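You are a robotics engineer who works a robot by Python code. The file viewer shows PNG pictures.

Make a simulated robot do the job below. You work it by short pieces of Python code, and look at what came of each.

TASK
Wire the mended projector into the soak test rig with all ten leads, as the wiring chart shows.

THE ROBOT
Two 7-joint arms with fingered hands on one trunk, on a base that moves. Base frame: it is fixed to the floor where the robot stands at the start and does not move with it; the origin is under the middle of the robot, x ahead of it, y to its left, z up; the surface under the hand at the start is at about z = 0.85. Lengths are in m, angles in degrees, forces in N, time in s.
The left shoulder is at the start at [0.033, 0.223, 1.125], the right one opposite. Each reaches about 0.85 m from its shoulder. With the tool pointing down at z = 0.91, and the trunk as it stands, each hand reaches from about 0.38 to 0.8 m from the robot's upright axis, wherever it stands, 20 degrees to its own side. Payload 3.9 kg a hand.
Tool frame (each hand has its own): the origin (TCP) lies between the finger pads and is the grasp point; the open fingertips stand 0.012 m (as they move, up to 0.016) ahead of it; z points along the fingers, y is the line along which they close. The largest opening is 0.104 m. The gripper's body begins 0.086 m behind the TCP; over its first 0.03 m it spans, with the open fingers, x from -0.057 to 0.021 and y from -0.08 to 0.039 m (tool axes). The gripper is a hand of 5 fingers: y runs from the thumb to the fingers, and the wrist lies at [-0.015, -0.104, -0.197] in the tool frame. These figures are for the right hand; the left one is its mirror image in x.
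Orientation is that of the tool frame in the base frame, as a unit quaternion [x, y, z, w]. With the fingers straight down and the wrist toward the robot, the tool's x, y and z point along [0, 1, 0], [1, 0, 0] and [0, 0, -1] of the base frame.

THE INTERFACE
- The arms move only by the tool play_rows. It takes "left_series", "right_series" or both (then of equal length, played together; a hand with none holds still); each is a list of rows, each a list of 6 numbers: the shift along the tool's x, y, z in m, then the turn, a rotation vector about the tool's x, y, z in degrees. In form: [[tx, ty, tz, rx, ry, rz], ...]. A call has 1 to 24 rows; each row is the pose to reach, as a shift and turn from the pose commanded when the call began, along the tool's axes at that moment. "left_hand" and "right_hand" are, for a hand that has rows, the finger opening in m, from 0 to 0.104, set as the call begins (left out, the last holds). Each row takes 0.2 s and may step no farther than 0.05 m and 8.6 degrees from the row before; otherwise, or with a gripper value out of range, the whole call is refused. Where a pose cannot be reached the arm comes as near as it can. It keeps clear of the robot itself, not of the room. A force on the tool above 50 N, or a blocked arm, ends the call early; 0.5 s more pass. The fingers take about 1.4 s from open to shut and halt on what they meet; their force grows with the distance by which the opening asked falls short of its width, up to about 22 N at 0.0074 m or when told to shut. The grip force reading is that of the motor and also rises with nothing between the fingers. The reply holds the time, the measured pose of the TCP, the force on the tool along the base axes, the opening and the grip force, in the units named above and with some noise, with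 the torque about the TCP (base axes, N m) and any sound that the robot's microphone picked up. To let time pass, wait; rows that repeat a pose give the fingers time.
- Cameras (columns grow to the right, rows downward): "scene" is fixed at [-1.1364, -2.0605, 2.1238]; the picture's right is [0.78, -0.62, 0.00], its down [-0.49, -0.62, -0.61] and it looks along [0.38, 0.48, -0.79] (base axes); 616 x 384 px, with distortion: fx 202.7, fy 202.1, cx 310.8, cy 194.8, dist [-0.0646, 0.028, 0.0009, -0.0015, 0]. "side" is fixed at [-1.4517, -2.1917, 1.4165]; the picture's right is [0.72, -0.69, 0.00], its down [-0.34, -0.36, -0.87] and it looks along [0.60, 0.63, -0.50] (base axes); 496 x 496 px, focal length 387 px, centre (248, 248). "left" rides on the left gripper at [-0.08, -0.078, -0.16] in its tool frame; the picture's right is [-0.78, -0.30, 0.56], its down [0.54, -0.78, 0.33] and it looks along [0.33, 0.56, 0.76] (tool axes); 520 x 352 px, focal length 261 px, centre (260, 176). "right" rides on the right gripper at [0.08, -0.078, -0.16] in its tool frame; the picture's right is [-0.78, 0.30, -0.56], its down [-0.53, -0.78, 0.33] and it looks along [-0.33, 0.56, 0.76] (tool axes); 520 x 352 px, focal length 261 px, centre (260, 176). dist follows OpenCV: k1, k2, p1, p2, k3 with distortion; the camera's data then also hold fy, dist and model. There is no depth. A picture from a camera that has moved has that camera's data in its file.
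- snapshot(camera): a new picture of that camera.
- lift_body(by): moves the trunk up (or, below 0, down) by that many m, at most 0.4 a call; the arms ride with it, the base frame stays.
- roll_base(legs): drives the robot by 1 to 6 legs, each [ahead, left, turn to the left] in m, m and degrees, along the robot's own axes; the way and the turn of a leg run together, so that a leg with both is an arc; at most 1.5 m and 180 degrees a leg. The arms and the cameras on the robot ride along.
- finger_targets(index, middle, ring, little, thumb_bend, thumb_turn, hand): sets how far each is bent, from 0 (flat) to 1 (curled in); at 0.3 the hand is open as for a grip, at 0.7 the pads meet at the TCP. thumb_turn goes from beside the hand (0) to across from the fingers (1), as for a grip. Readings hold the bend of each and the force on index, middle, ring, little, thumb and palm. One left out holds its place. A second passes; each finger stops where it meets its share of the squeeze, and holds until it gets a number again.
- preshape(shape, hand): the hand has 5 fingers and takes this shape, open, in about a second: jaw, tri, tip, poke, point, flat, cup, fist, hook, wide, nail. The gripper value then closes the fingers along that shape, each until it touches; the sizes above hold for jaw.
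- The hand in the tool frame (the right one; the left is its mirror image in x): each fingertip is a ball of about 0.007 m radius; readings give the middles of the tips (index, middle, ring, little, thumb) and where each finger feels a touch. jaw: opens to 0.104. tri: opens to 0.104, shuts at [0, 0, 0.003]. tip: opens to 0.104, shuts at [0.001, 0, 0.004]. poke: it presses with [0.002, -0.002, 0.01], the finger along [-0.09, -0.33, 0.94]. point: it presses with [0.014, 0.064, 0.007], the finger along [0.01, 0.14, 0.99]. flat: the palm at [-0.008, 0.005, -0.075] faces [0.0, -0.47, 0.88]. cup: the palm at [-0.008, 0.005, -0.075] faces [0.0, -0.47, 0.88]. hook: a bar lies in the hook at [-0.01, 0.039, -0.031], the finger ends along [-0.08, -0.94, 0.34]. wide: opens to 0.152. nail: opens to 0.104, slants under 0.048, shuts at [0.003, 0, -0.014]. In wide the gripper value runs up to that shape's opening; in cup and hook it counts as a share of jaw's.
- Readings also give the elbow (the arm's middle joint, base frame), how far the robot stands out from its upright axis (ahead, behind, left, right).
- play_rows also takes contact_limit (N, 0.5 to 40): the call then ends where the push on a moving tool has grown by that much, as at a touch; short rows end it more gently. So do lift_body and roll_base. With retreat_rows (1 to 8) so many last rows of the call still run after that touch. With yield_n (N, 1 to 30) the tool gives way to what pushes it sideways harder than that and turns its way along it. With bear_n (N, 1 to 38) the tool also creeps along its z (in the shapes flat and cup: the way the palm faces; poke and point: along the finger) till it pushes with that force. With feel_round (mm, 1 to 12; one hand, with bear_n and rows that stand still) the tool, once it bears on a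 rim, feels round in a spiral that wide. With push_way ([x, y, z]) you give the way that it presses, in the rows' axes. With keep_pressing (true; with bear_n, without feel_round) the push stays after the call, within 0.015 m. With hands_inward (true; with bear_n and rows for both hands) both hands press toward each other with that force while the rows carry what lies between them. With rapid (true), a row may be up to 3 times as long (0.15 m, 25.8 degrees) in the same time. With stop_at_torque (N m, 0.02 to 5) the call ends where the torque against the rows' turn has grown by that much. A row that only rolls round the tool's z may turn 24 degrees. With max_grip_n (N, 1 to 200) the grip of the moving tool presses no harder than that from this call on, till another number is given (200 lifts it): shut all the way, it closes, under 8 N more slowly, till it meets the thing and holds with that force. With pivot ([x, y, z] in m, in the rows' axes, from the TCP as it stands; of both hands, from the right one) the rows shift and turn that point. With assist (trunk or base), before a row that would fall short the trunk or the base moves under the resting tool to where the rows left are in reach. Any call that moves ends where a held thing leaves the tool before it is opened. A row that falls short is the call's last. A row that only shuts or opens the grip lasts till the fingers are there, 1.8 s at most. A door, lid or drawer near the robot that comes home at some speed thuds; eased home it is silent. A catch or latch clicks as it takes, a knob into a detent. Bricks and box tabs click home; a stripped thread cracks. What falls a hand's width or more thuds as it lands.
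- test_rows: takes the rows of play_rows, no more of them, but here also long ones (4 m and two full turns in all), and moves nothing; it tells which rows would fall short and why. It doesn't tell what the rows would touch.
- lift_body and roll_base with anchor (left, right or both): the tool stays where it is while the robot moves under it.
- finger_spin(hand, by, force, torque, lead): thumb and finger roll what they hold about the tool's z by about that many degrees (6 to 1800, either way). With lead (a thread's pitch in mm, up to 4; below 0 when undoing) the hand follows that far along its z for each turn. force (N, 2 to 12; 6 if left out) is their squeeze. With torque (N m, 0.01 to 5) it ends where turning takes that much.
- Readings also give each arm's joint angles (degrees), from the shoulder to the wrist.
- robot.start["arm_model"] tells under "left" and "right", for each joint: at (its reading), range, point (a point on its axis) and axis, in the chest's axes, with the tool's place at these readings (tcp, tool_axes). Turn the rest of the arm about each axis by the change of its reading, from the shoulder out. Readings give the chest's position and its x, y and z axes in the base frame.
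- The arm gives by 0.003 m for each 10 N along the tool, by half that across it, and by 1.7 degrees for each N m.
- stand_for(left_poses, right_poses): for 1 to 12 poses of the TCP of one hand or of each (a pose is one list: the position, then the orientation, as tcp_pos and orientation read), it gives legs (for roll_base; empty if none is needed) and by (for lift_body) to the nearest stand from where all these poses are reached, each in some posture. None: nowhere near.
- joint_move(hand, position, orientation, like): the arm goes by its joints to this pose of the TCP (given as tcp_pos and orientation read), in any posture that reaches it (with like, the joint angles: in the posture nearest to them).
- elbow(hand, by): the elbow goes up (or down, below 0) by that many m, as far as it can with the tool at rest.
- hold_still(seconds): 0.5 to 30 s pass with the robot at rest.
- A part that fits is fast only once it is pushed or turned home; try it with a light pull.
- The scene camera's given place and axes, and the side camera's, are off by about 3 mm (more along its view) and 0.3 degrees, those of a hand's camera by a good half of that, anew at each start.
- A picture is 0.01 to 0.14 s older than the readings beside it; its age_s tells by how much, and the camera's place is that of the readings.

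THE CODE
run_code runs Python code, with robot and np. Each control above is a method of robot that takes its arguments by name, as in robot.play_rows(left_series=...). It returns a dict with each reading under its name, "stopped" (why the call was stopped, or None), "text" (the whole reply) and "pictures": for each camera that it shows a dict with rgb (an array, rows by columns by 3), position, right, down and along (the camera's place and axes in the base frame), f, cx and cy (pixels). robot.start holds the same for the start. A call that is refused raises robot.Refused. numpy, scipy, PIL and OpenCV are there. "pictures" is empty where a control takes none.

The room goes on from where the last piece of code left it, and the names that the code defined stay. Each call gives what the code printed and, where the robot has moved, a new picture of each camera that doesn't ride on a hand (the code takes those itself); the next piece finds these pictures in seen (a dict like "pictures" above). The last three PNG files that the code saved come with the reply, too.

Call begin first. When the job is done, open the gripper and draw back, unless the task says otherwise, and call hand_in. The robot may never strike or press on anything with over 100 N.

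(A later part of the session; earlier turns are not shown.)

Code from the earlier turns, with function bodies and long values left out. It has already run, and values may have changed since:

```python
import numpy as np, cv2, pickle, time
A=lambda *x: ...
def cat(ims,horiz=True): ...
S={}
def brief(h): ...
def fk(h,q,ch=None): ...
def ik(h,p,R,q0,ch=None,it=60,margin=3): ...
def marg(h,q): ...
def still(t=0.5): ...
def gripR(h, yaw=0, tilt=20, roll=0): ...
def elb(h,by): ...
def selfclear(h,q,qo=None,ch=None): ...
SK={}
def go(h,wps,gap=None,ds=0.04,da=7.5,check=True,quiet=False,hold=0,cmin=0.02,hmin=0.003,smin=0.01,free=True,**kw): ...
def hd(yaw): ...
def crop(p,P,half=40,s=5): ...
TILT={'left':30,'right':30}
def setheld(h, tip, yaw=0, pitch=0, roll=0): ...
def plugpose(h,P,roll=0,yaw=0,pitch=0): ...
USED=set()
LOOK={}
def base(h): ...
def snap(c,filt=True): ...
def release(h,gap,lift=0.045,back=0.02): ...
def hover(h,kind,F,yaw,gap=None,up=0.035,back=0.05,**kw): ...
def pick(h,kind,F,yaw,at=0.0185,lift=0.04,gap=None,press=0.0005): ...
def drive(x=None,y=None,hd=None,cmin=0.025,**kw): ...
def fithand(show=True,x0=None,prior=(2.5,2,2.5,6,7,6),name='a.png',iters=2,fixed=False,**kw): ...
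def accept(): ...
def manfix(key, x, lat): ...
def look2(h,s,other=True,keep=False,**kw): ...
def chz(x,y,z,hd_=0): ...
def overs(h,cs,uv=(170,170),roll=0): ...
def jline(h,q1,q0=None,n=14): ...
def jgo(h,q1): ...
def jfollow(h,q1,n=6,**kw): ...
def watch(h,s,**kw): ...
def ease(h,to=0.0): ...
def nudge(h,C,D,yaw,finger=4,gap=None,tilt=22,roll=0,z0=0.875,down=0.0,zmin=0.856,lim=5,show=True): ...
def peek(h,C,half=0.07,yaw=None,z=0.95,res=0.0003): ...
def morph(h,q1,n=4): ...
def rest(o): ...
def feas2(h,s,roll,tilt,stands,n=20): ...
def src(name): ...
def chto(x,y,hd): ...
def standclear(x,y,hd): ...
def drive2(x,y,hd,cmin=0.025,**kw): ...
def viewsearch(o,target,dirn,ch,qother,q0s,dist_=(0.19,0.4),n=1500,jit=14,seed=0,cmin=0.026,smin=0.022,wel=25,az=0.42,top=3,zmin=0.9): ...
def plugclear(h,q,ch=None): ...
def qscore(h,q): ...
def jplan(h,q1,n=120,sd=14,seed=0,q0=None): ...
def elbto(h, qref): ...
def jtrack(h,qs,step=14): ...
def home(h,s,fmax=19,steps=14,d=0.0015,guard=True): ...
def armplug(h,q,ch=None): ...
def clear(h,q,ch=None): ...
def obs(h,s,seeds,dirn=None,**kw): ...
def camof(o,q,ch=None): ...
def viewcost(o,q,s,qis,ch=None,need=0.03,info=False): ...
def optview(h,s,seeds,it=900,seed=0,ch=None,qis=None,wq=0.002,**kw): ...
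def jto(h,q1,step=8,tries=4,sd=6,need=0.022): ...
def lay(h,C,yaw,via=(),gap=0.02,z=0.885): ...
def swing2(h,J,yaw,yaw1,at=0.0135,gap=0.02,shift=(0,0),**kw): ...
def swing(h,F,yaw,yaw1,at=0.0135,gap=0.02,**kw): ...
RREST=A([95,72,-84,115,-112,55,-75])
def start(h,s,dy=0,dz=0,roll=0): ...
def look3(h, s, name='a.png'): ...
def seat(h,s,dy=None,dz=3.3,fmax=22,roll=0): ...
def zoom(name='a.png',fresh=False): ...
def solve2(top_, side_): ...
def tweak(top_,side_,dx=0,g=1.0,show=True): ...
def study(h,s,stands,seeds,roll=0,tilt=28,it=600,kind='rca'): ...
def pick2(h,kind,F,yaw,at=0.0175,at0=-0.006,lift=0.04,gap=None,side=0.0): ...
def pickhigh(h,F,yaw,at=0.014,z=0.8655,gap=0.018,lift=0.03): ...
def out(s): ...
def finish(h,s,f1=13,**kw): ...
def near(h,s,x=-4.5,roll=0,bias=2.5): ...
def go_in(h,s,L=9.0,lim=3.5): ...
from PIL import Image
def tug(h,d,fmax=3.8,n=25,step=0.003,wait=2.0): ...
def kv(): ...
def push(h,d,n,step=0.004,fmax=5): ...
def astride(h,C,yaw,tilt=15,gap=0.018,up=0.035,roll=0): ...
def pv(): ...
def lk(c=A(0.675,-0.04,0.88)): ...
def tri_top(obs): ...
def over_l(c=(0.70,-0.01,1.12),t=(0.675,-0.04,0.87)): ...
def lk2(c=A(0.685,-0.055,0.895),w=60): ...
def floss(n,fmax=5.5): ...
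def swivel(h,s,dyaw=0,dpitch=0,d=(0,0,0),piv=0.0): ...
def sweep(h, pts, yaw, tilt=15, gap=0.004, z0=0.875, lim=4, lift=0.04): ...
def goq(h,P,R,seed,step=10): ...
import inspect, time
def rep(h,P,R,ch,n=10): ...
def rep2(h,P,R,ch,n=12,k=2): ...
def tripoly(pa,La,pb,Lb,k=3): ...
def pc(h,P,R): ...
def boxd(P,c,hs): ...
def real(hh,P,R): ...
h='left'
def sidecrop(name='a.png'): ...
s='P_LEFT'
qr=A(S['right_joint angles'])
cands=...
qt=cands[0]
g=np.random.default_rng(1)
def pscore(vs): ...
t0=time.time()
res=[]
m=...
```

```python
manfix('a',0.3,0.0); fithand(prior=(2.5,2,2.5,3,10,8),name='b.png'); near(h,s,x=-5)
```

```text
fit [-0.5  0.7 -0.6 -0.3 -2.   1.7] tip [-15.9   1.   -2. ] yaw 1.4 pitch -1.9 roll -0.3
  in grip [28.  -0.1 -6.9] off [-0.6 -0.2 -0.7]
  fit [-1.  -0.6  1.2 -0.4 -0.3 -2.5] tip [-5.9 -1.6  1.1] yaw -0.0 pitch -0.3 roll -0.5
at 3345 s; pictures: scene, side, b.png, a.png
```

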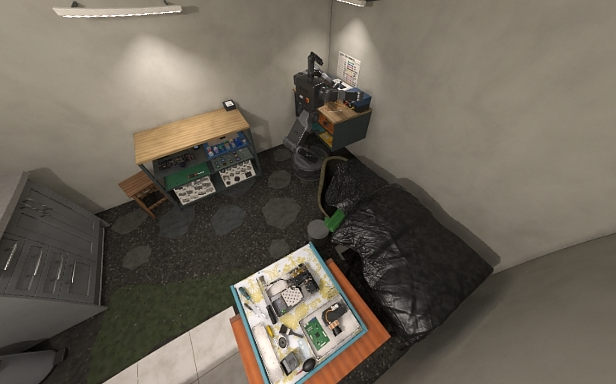

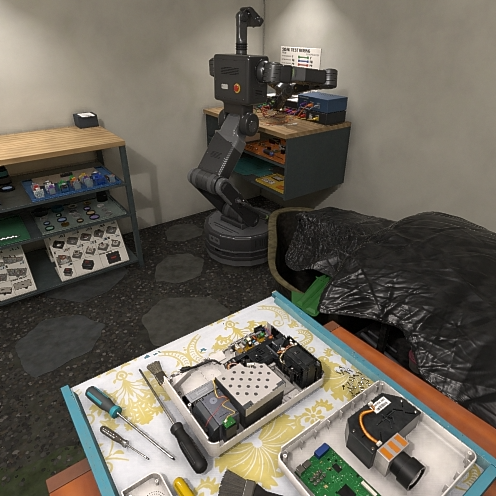

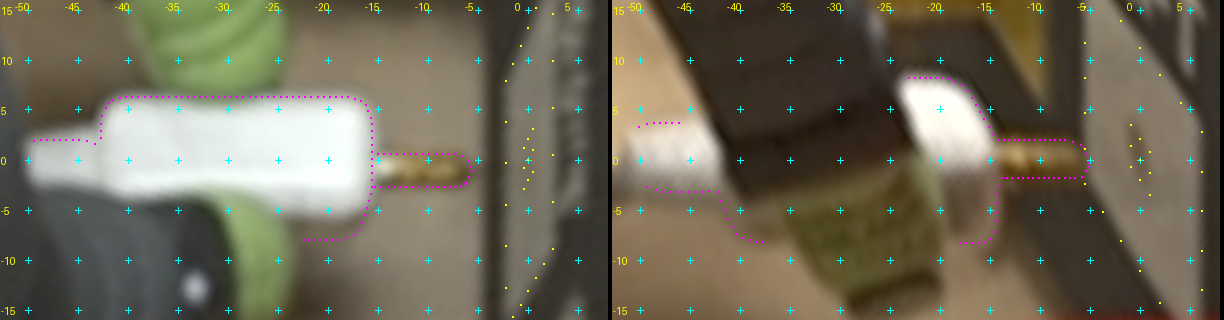

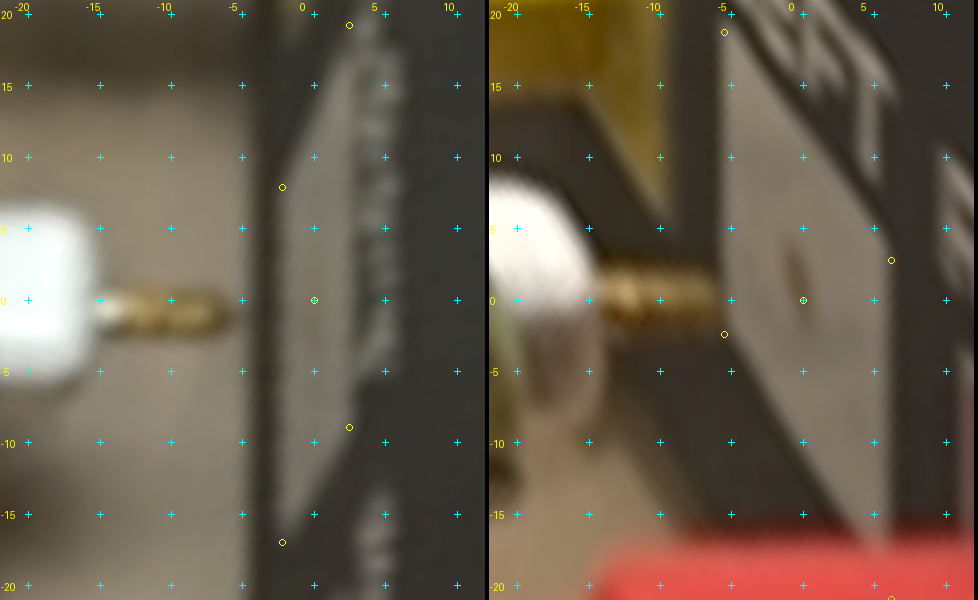

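```python
accept(); tweak(-1.0,-0.7,show=True)
```

```text
in grip [26.9 -1.7 -5.8] off [-0.2  0.1 -0.7]
move 0.97 0.07
at 3346 s; pictures: scene, side, a.png
```

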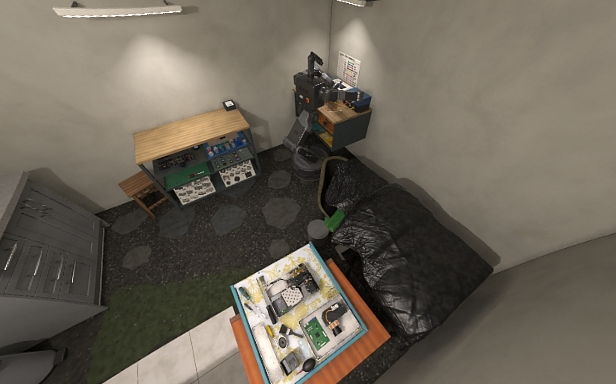

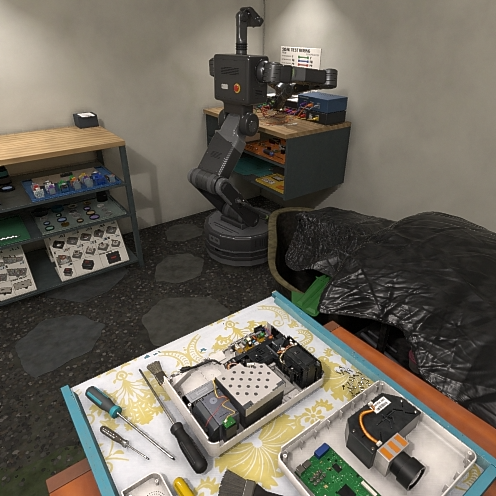

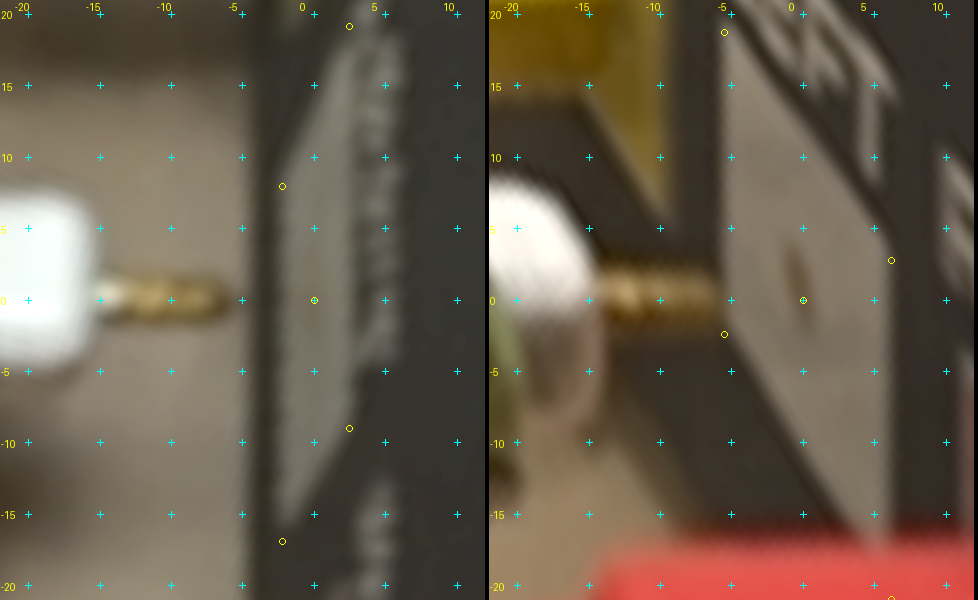

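```python
swivel(h,s,dyaw=2.5,piv=-0.005); tweak(-0.6,-0.75,show=True)
```

```text
F [-0.6 -0.6  0.1] [-5.1 -0.7 -0. ]
move 0.39 0.5
at 3348 s; pictures: scene, side, a.png
```

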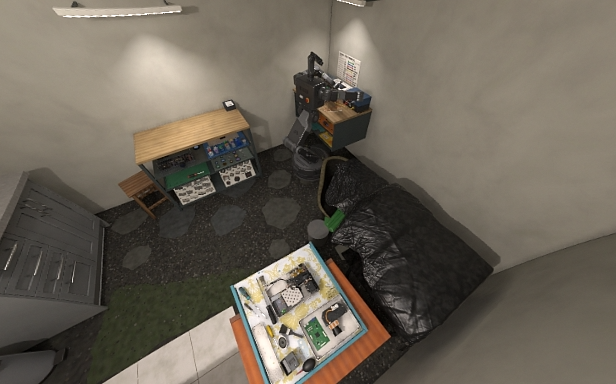

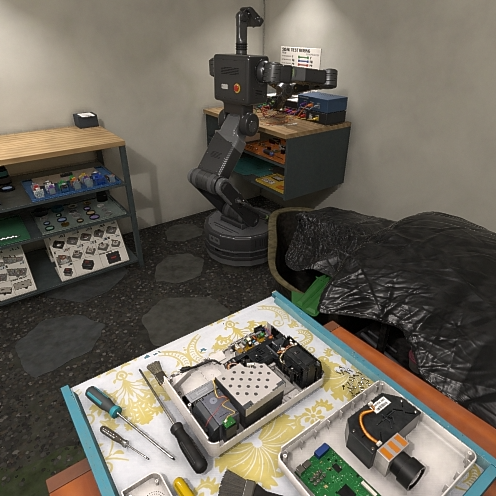

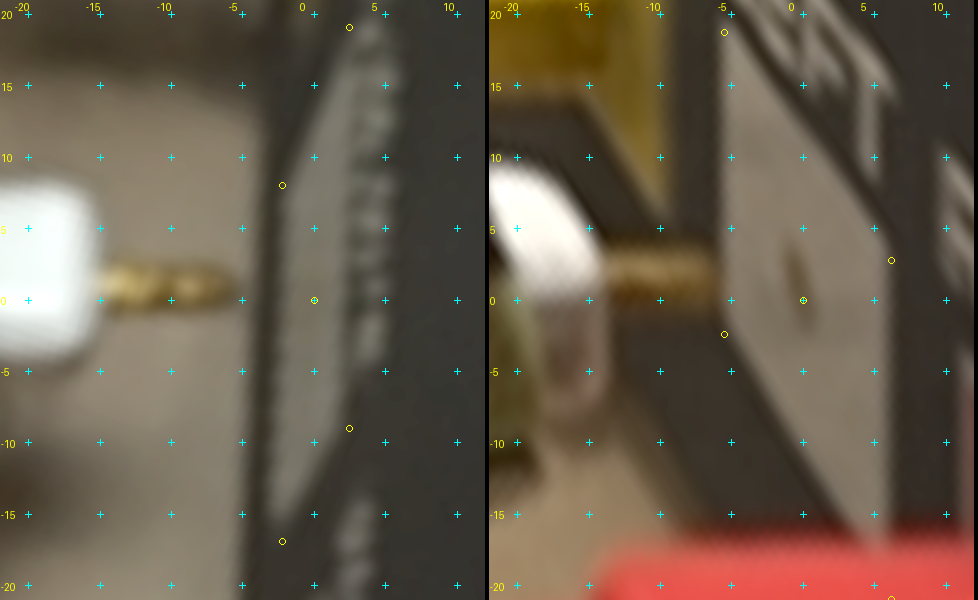

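```python
tweak(0.2,0.6,show=False); go_in(h,s,lim=4.5)
```

```text
move 0.07 -0.65
0 read [-0.2  1.  -0.3] F [ 0.2 -0.5 -0.1] gf 9.7
1 read [ 1.5  0.1 -0.6] F [-2.2  0.3  0.1] gf 10.0
2 read [ 2.6  0.  -0.1] F [-3.3  0.6  0.2] gf 21.7
3 read [2.6 1.  0.2] F [-4.2 -0.6  0.4] gf 22.2
4 read [ 3.8  0.1 -0.2] F [-5.5 -0.4  0.8] gf 22.0
at 3354 s; pictures: scene, side, a.png
```

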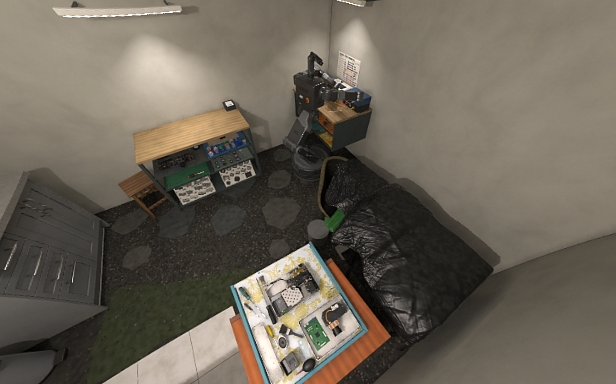

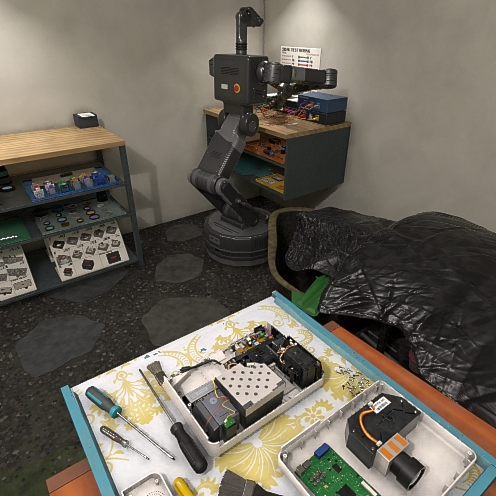

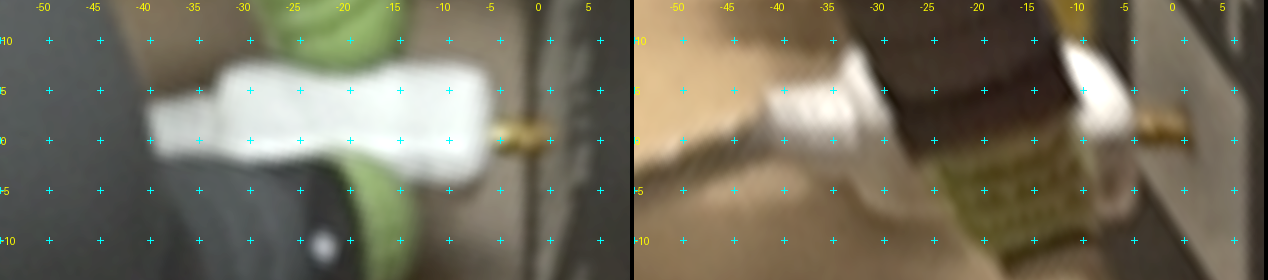

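```python
P,R=base(h); go(h,(P+A(0,-0.0006,-0.0003),R),check=False,free=False,quiet=True,hold=1)
print(home(h,s,fmax=13,steps=8,guard=False)); look3(h,s)
```

```text
0 read [ 5.4 -0.1 -2.1] F [-7.2 -0.9  1.6] gf 22.1
1 read [ 5.8  0.1 -2. ] F [-7.6  0.5  1.5] gf 21.4
2 read [5.5 0.1 1.3] F [-10.1   0.1   1.7] gf 21.4
3 read [ 8.6 -0.3 -1.1] F [-8.6  0.6  1.3] gf 21.4
  >> heard: snap
4 read [10.3 -0.2 -0. ] F [-8.7  0.   0.5] gf 22.2
5 read [10.8  0.1  0. ] F [-9.6 -0.5  0.2] gf 21.9
True
at 3359 s; pictures: scene, side, a.png
```

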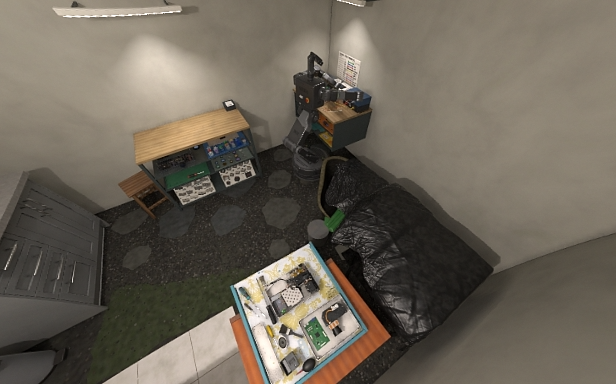

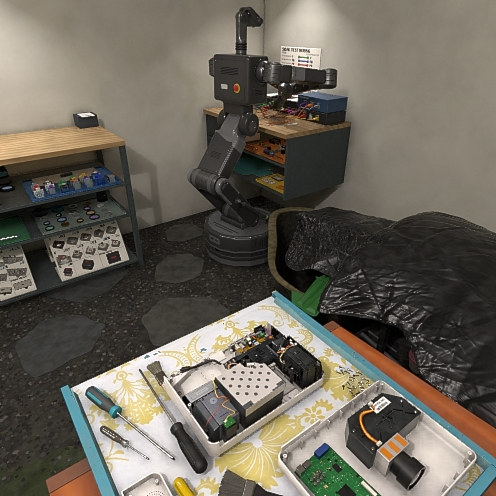

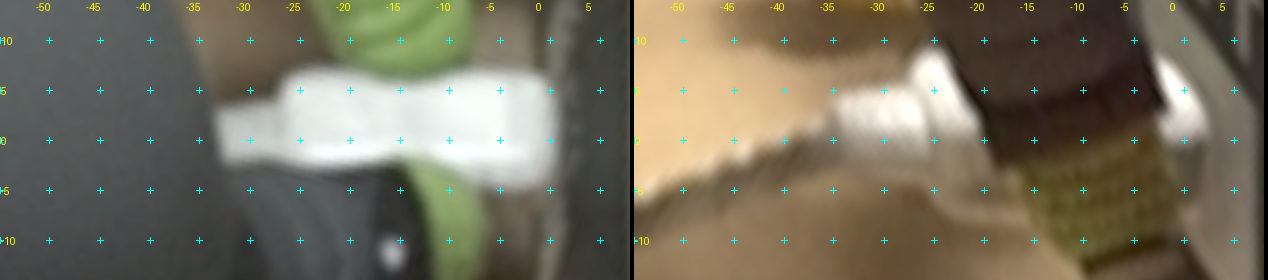

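```python
home(h,s,fmax=10,steps=1,guard=False); USED.add(s); release(h,0.019,**out(s)); look3(h,s); print(len(USED), selfclear('right',A(S['right_joint angles'])))
P,R=base(h); go(h,(A(0.715,-0.08,0.97),R),ds=0.012,quiet=True,contact_limit=5); brief(h)
jto('right',A(RREST),step=9)
```

```text
0 read [11.6 -0.4 -1.5] F [-12.3  -0.1   3.7] gf 21.9
eased [-0.7  0.1  0. ]
left tcp [ 0.7562 -0.1588  0.888 ] F [ 0.8 -0.4 -0.2] gap 0.0213 gf 0.1 ff [0.0, 0.0, 0.0, 0.0, 0.0, 0.1] elb [ 0.5  -0.05  1.18] q [92.1, 16.6, -115.6, 87.0, -125.4, 92.2, -7.5] stop: None
left tcp [ 0.7377 -0.1592  0.929 ] F [0.1 0.5 0.6] gap 0.0212 gf 0.2 ff [0.1, 0.1, 0.1, 0.0, 0.0, 0.1] elb [ 0.49 -0.03  1.21] q [96.6, 19.6, -113.7, 94.8, -122.7, 96.8, -6.6] stop: None
19 0.0464640320056868
left tcp [ 0.7136 -0.0799  0.9694] F [ 0.4 -0.2  0.1] gap 0.0212 gf 0.1 ff [0.0, 0.0, 0.0, 0.0, 0.0, 0.1] elb [0.45 0.04 1.24] q [102.9, 34.0, -114.6, 104.8, -123.7, 95.4, -12.3] stop: None
  via [107.  49. -98. 115. -91.  29. -13.] score 0.045 cap 0.041
right tcp [ 0.7825 -0.5618  1.0768] F [-0.1 -0.   0.6] gap 0.0188 gf 0.1 ff [0.0, 0.0, 0.0, 0.1, 0.1, 0.0] elb [ 0.45 -0.9   1.18] q [96.1, 72.0, -84.8, 115.0, -111.6, 55.1, -74.7] stop: None
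at 3386 s; pictures: scene, side, a.png
```

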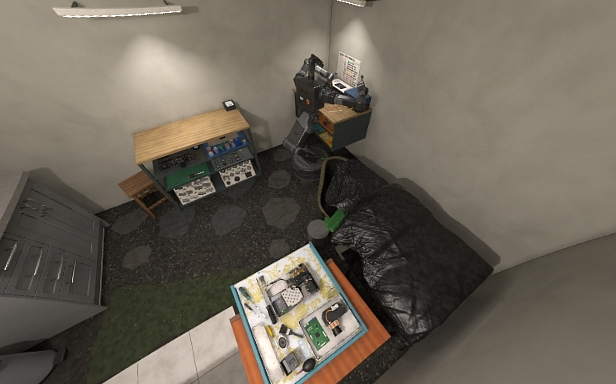

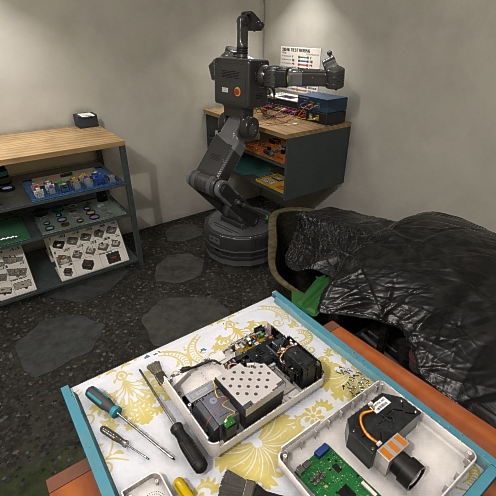

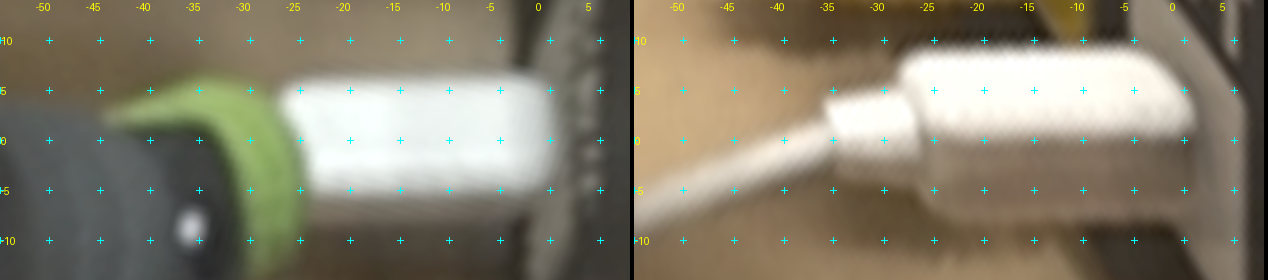

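```python
P,R=base(h); go(h,(A(0.69,-0.08,1.0),gripR(h,-10,30)),quiet=True)
drive2(0.04,-0.42,-15); brief(h); sidecrop('b.png')
TILT[h]=35; F=(0.613,-0.467); yw=-19
go(h,[(A(0.55,-0.40,0.96),gripR(h,-28,35)),(A(0.55,-0.445,0.925),gripR(h,yw,35))],quiet=True,contact_limit=5); brief(h)
Ff=hover(h,'rca',F,yw,gap=0.022); Image.fromarray(snap(h)['rgb']).resize((1040,704)).save('c.png')
```

```text
left clear 0.118 tcp [ 0.598 -0.33   1.002] elb [ 0.4  -0.07  1.25]
   right clear 0.064 tcp [ 0.481 -0.806  1.081] elb [ 0.04 -0.97  1.18]
base [  0.0425  -0.4227 -14.55  ] None [0.559, 0.375, 0.51, 0.598]
left tcp [ 0.5986 -0.3281  0.9993] F [0.4 0.  0. ] gap 0.0212 gf 0.1 ff [0.0, 0.1, 0.0, 0.1, 0.0, 0.0] elb [ 0.4  -0.07  1.25] q [112.6, 43.8, -116.0, 118.4, -126.1, 90.2, -22.3] stop: None
left tcp [ 0.551  -0.4444  0.9256] F [ 0.1 -0.6  0.3] gap 0.0212 gf 0.0 ff [0.1, 0.0, 0.0, 0.0, 0.0, 0.1] elb [ 0.45 -0.23  1.21] q [101.1, 13.8, -117.5, 105.6, -119.7, 101.9, 10.9] stop: None
left tcp [ 0.5664 -0.4513  0.8981] F [ 0.2  1.2 -0.1] gap 0.0235 gf 0.0 ff [0.0, 0.0, 0.0, 0.0, 0.0, 0.0] elb [ 0.44 -0.24  1.2 ] q [97.8, 12.4, -119.0, 99.9, -122.1, 98.7, 10.0] stop: None
  plug front [ 0.6108 -0.4676  0.8561] yaw -25.0 score 172 []
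at 3399 s; pictures: scene, side, b.png, a.png, c.png
```

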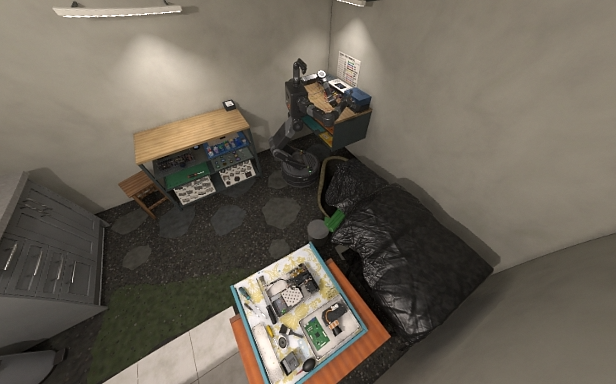

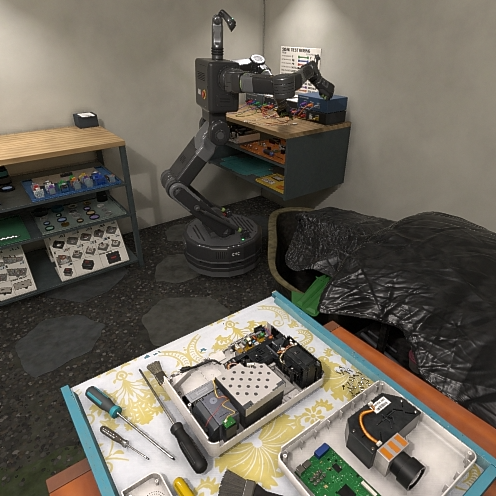

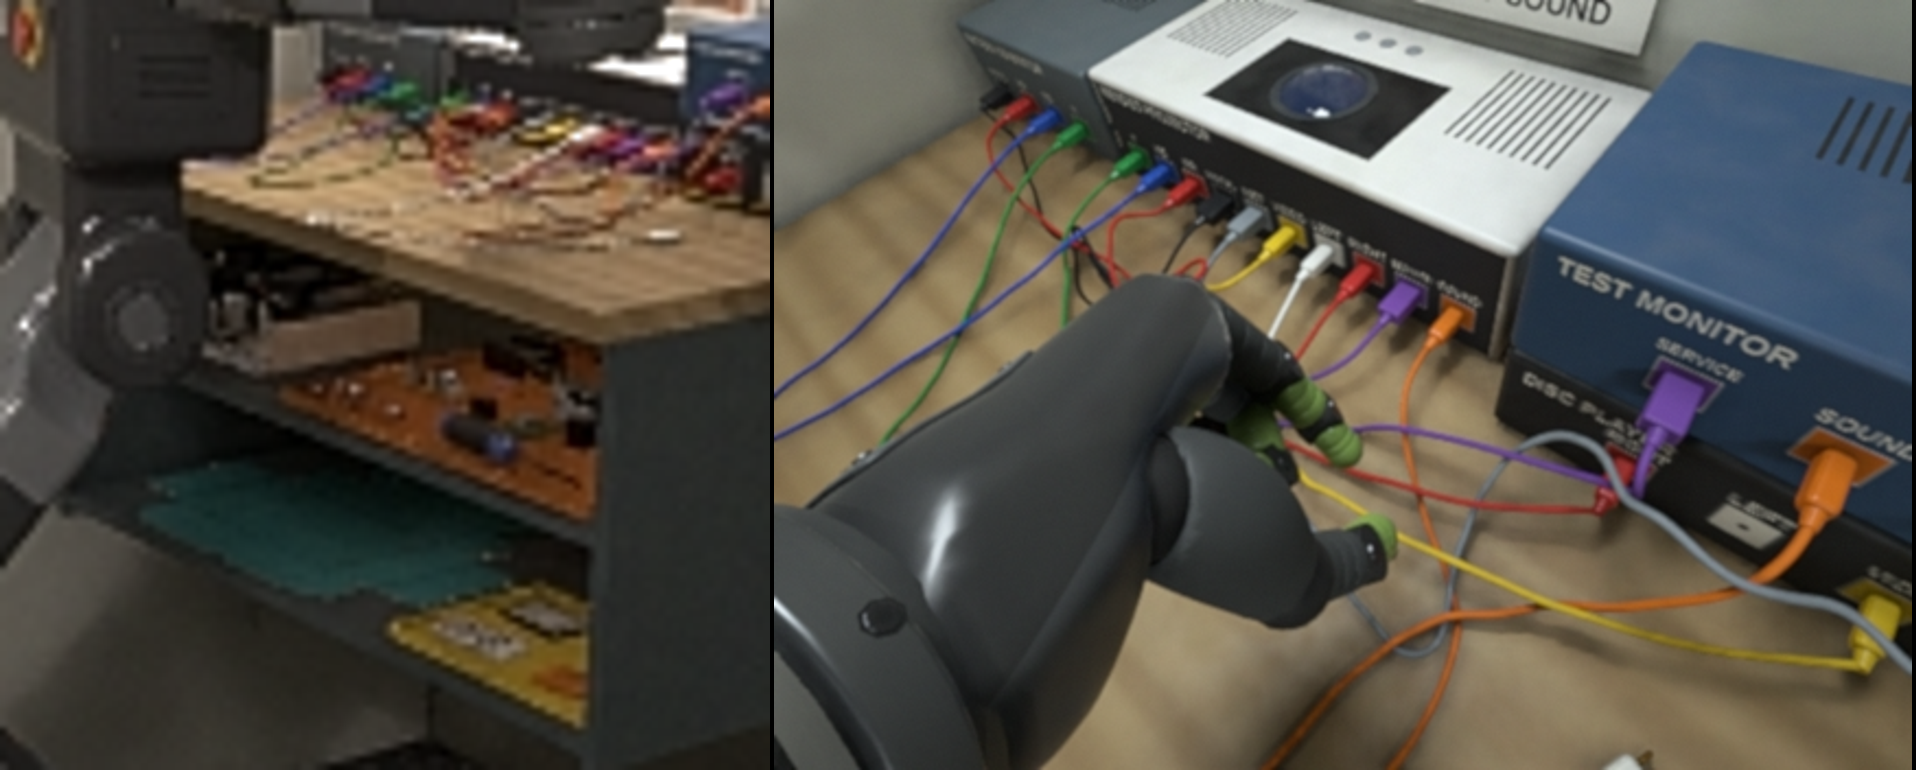

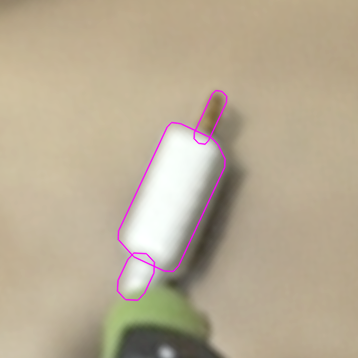

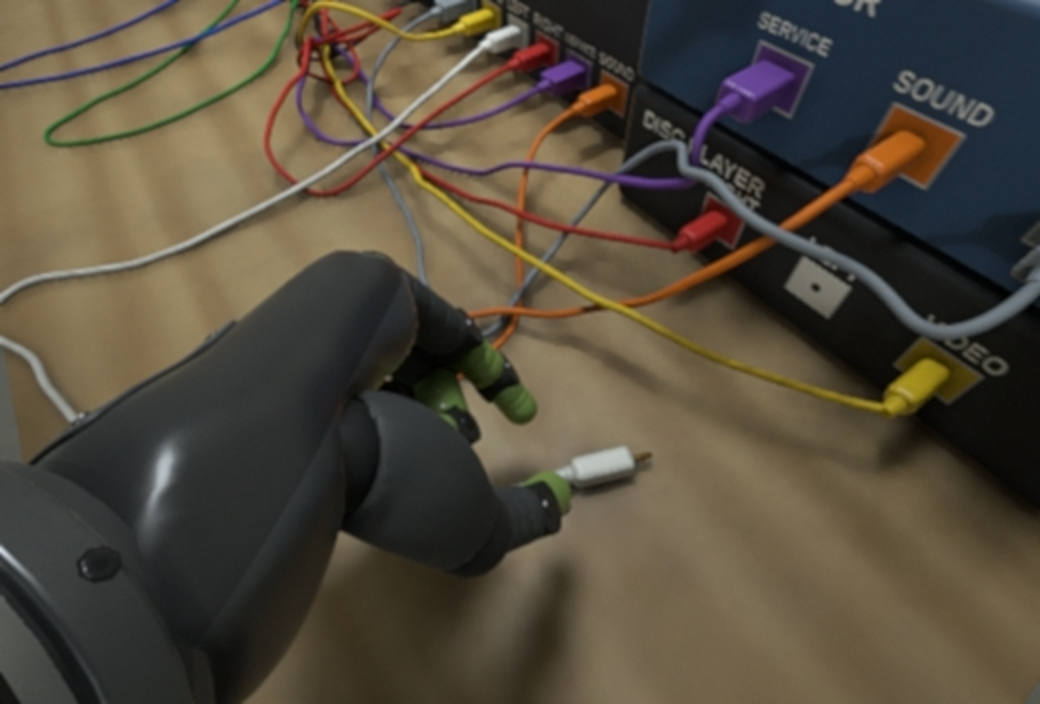

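```python
F,yaw=Ff[0],Ff[1]; yw=-24
C=A(F[0],F[1],0)-hd(yaw)*0.0175
pick(h,'rca',C+hd(yw)*0.017,yw,at=0.017,gap=0.021,press=0.0005,lift=0.035).save('a.png')
setheld(h,(30,-1.5,-5.5),yaw=-1); s='D_LEFT'; LOOK.clear(); brief(h)
q=A(S['left_joint angles'])
for bx in (0.06,0.08,0.10,0.12):
    ch=chz(bx,-0.42,1.195,-15); o_=[]
    for x in (-0.09,-0.015,0.012):
        qq,e=ik(h,*plugpose(h,SK[s]+A(x,0,0)),q,ch); o_.append((qq.round().tolist(),round(marg(h,qq))))
    print(bx,o_)
```

```text
>> stopped in row 8 (left hand): the force on the tool changed by as much as was asked; the commanded pose now lies on the row's line, as far along as the tool got
left tcp [ 0.5922 -0.4586  0.8611] F [ 0.3 -0.1  2. ] gap 0.0228 gf 0.0 ff [0.0, 0.1, 0.0, 0.0, 2.2, 0.0] elb [ 0.44 -0.24  1.17] q [94.2, 11.8, -121.8, 93.9, -128.4, 91.7, 5.2] stop: stopped in row 8 (left hand): the force on the tool changed by as much as was asked; the commanded pose now lies on the row's line, as far along as the tool got
left tcp [ 0.5923 -0.458   0.8609] F [-1.2 -0.1  0.9] gap 0.0111 gf 2.4 ff [2.6, 0.0, 0.0, 0.1, 3.9, 0.0] elb [ 0.44 -0.25  1.17] q [94.2, 11.8, -121.8, 94.0, -128.4, 91.7, 5.2] stop: None
left tcp [ 0.5921 -0.4584  0.8609] F [-0.5 -0.2  1. ] gap 0.0097 gf 10.3 ff [8.6, 0.0, 0.0, 0.0, 9.8, 0.1] elb [ 0.44 -0.25  1.17] q [94.2, 11.8, -121.8, 94.0, -128.4, 91.7, 5.2] stop: None
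left tcp [ 0.594  -0.4611  0.8977] F [ 0.4 -0.8  0. ] gap 0.0097 gf 9.6 ff [8.7, 0.0, 0.1, 0.0, 8.7, 0.0] elb [ 0.44 -0.23  1.2 ] q [98.2, 13.3, -119.8, 97.1, -126.2, 93.4, 3.3] stop: None
left tcp [ 0.5942 -0.461   0.8975] F [ 0.7 -0.3 -0.6] gap 0.0097 gf 10.0 ff [8.7, 0.0, 0.0, 0.0, 8.7, 0.0] elb [ 0.44 -0.23  1.2 ] q [98.1, 13.3, -119.8, 97.1, -126.2, 93.4, 3.3] stop: None
0.06 [([90.0, 3.0, -116.0, 76.0, -115.0, 104.0, 13.0], 11), ([88.0, -1.0, -117.0, 56.0, -117.0, 96.0, -1.0], 19), ([87.0, -3.0, -117.0, 46.0, -117.0, 93.0, -7.0], 20)]
0.08 [([89.0, 3.0, -115.0, 80.0, -115.0, 106.0, 17.0], 9), ([89.0, 1.0, -117.0, 62.0, -116.0, 99.0, 3.0], 16), ([88.0, -1.0, -117.0, 54.0, -117.0, 95.0, -2.0], 20)]
0.1 [([89.0, 4.0, -115.0, 84.0, -114.0, 108.0, 20.0], 7), ([89.0, 2.0, -117.0, 67.0, -116.0, 101.0, 7.0], 14), ([89.0, 0.0, -117.0, 60.0, -117.0, 98.0, 2.0], 17)]
0.12 [([89.0, 3.0, -114.0, 87.0, -113.0, 110.0, 24.0], 5), ([90.0, 3.0, -116.0, 72.0, -116.0, 103.0, 11.0], 12), ([89.0, 2.0, -117.0, 66.0, -116.0, 100.0, 6.0], 15)]
at 3409 s; pictures: scene, side, a.png
```

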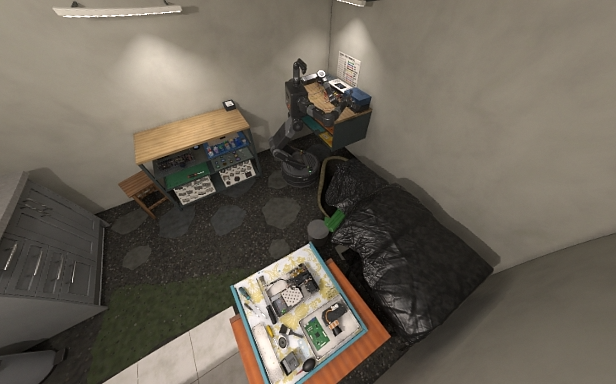

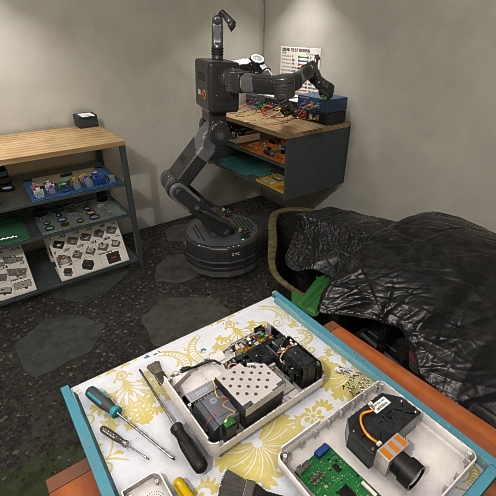

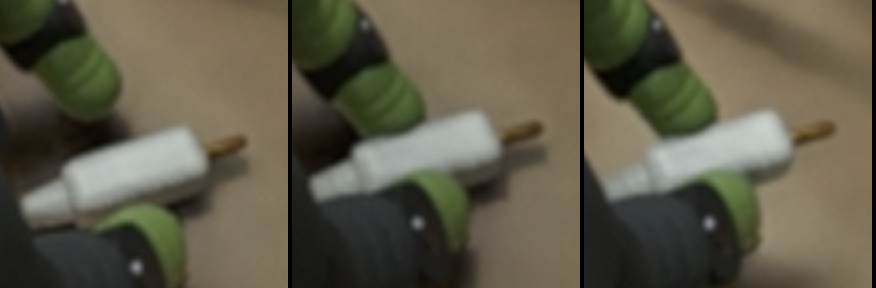

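```python
drive(0.09,-0.42,-15,anchor='left'); elb(h,0.02)
r=go(h,[plugpose(h,SK[s]+A(-0.095,-0.004,0.017))],ds=0.006,da=4,contact_limit=3,cmin=0.008); still(); brief(h)
CAMZ=0.90; ql=A(S['left_joint angles'])
qis=[ql]+[ik(h,*plugpose(h,SK[s]+A(x,0,0)),ql)[0] for x in (-0.015,0.012)]
qv6=optview(h,s,[A([28,-3,-4,87,-131,39,-2]),A([38,19,-32,82,-120,20,14])],qis=qis); print(qv6.round(),qscore('right',qv6))
```

```text
base [  0.0888  -0.4181 -14.65  ] None [0.559, 0.373, 0.339, 0.599]
left tcp [ 0.5949 -0.4599  0.8992] F [-0.4 -0.   0.5] gap 0.009 gf 10.1 ff [8.2, 0.1, 0.0, 0.2, 8.2, 0.0] elb [ 0.49 -0.25  1.22] q [101.2, 9.4, -124.1, 104.2, -121.5, 94.6, 13.2] stop: None
left tcp [ 0.605  -0.464   0.9054] F [-0.5 -0.5  0.1] gap 0.0085 gf 9.8 ff [8.2, 0.0, 0.0, 0.0, 8.2, 0.0] elb [ 0.48 -0.3   1.19] q [96.6, 2.0, -117.8, 84.1, -106.8, 105.5, 19.2] stop: None
left tcp [ 0.6051 -0.4641  0.9055] F [-1.  -0.6 -1. ] gap 0.0085 gf 10.0 ff [8.3, 0.1, 0.1, 0.0, 8.2, 0.0] elb [ 0.48 -0.3   1.19] q [96.6, 2.0, -117.8, 84.2, -106.9, 105.5, 19.2] stop: None
   cost 7.12 pen 0.00 D 0.34 el 11 az 21 uv [440.  37.] cl [0.07  0.035 0.033 0.081 0.046] q [  36.    4.  -14.   78. -109.   29.  -17.] cam [ 0.604 -0.771  0.946]
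   cost 7.09 pen 0.00 D 0.34 el 11 az 22 uv [448.  35.] cl [0.07  0.031 0.039 0.078 0.047] q [  43.   17.  -34.   78. -125.   17.   22.] cam [ 0.597 -0.771  0.947]
[  36.    4.  -14.   78. -109.   29.  -17.] 0.033891582728904586
at 3415 s; pictures: scene, side
```

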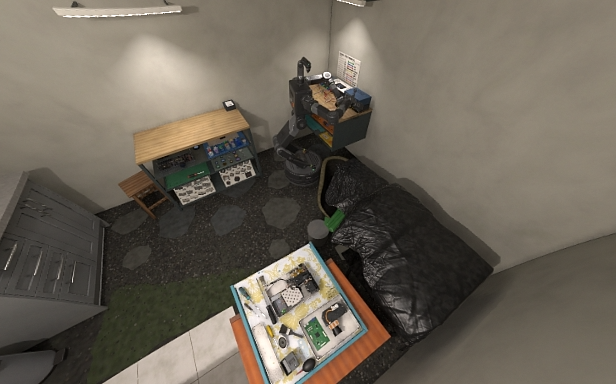

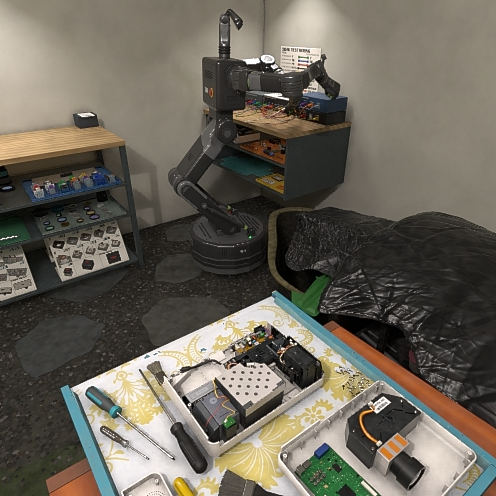

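```python
print(fk('right',qv6)[0]); jto('right',qv6,step=9); still()
def both(name='a.png'):
    a,b=snap('left'),snap('right'); c=A(0.69,-0.461,0.905)
    cat([crop(a,c,75,5),crop(b,c,62,6)]).save(name)
both(); Image.fromarray(snap('right')['rgb']).resize((1040,704)).save('b.png')
```

```text
[ 0.743  -0.6639  1.0313]
  via [  65.   38.  -49.   96. -111.   42.  -46.] score 0.041 cap 0.034
right tcp [ 0.7445 -0.6607  1.0323] F [ 0.3 -0.1  0.5] gap 0.0188 gf 0.0 ff [0.0, 0.1, 0.0, 0.0, 0.0, 0.1] elb [ 0.23 -0.73  0.92] q [37.0, 8.1, -19.4, 78.1, -107.0, 25.3, -13.5] stop: None
at 3430 s; pictures: scene, side, a.png, b.png
```

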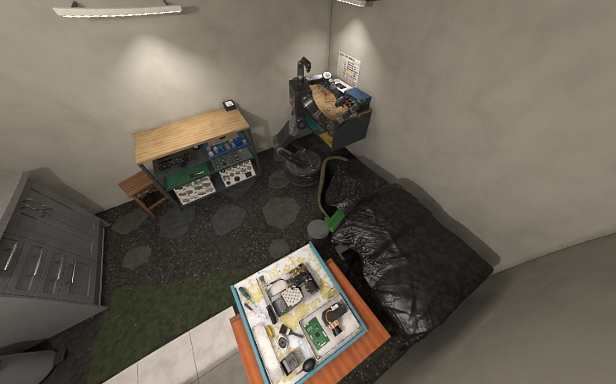

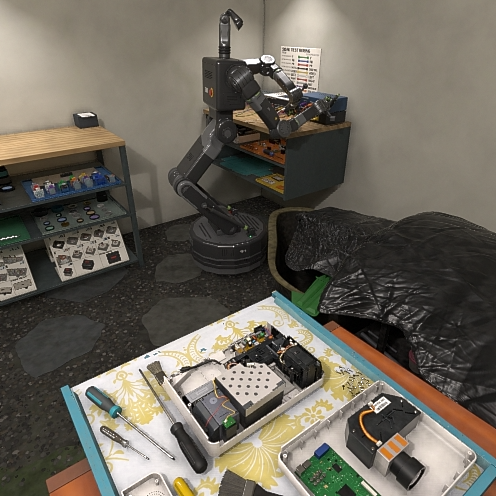

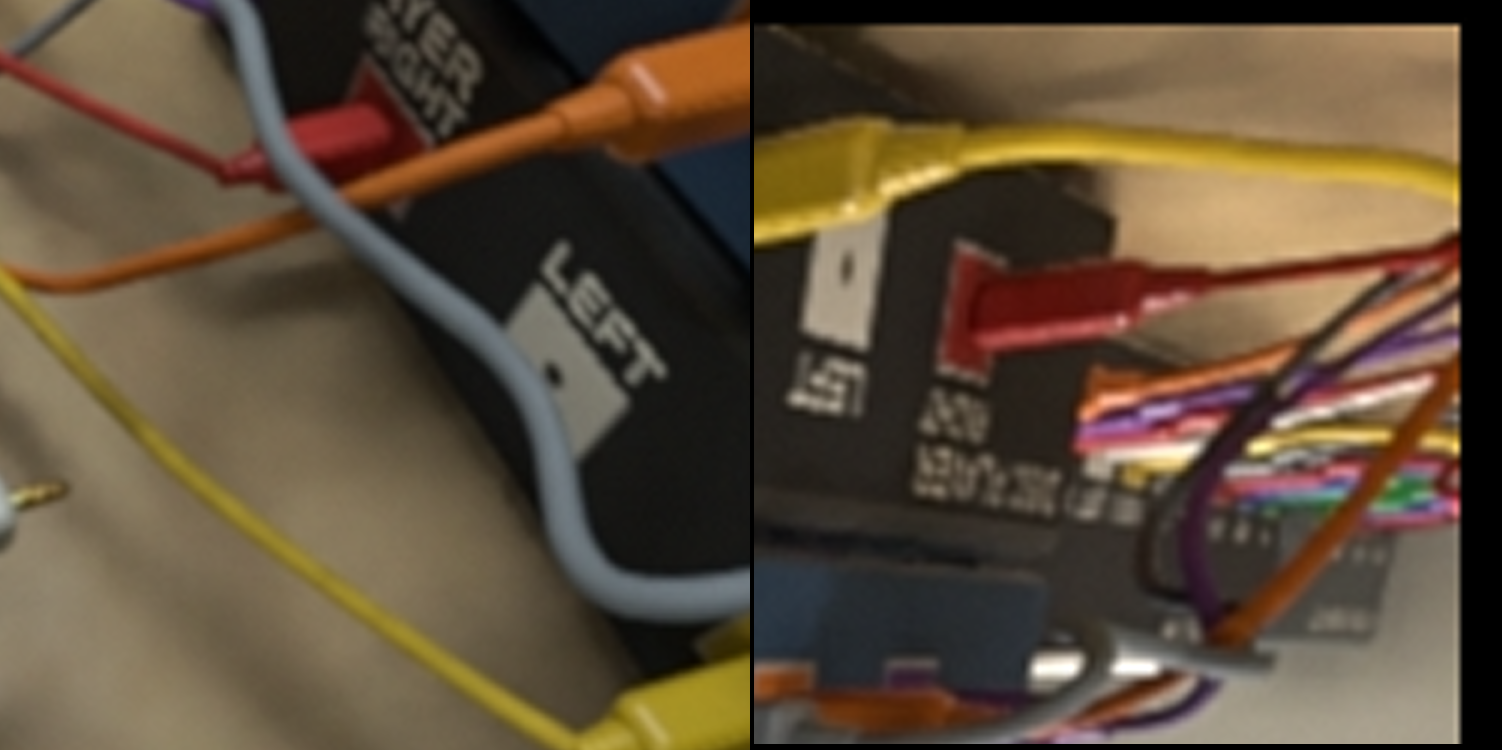

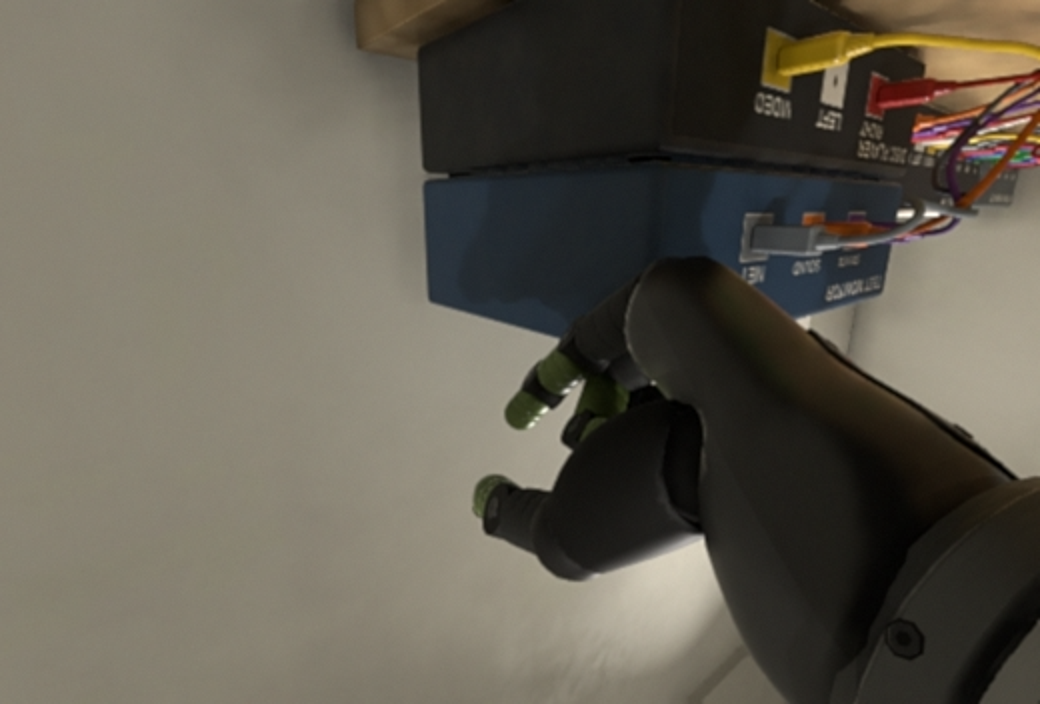

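```python
r=go(h,[plugpose(h,SK[s]+A(-0.045,-0.004,0.017))],ds=0.003,da=4,contact_limit=3,cmin=0.008,check=False); still(); brief(h); both('b.png')
if not r['stopped']:
    r=go(h,[plugpose(h,SK[s]+A(-0.018,-0.002,0.012))],ds=0.003,da=4,contact_limit=3,check=False); still(); brief(h); both('a.png')
```

```text
left tcp [ 0.6576 -0.4667  0.9057] F [ 0.2  0.1 -0.6] gap 0.0083 gf 9.9 ff [8.8, 0.1, 0.0, 0.1, 8.7, 0.1] elb [ 0.48 -0.3   1.19] q [96.0, 1.2, -119.1, 73.5, -109.2, 101.2, 10.3] stop: None
left tcp [ 0.6576 -0.4665  0.9058] F [-0.4 -0.7  0. ] gap 0.0083 gf 9.8 ff [8.8, 0.0, 0.0, 0.0, 8.7, 0.0] elb [ 0.48 -0.3   1.19] q [96.0, 1.2, -119.1, 73.5, -109.2, 101.2, 10.4] stop: None
left tcp [ 0.6851 -0.4628  0.9016] F [0.1 0.5 0.5] gap 0.0083 gf 10.4 ff [9.3, 0.0, 0.0, 0.0, 9.3, 0.0] elb [ 0.48 -0.31  1.18] q [94.9, 0.4, -120.1, 67.1, -110.3, 98.8, 5.9] stop: None
left tcp [ 0.6853 -0.4627  0.9012] F [-0.6 -0.4  0. ] gap 0.0083 gf 10.3 ff [9.3, 0.1, 0.0, 0.1, 9.2, 0.1] elb [ 0.48 -0.31  1.18] q [94.8, 0.4, -120.2, 67.0, -110.4, 98.8, 5.8] stop: None
at 3437 s; pictures: scene, side, b.png, a.png
```

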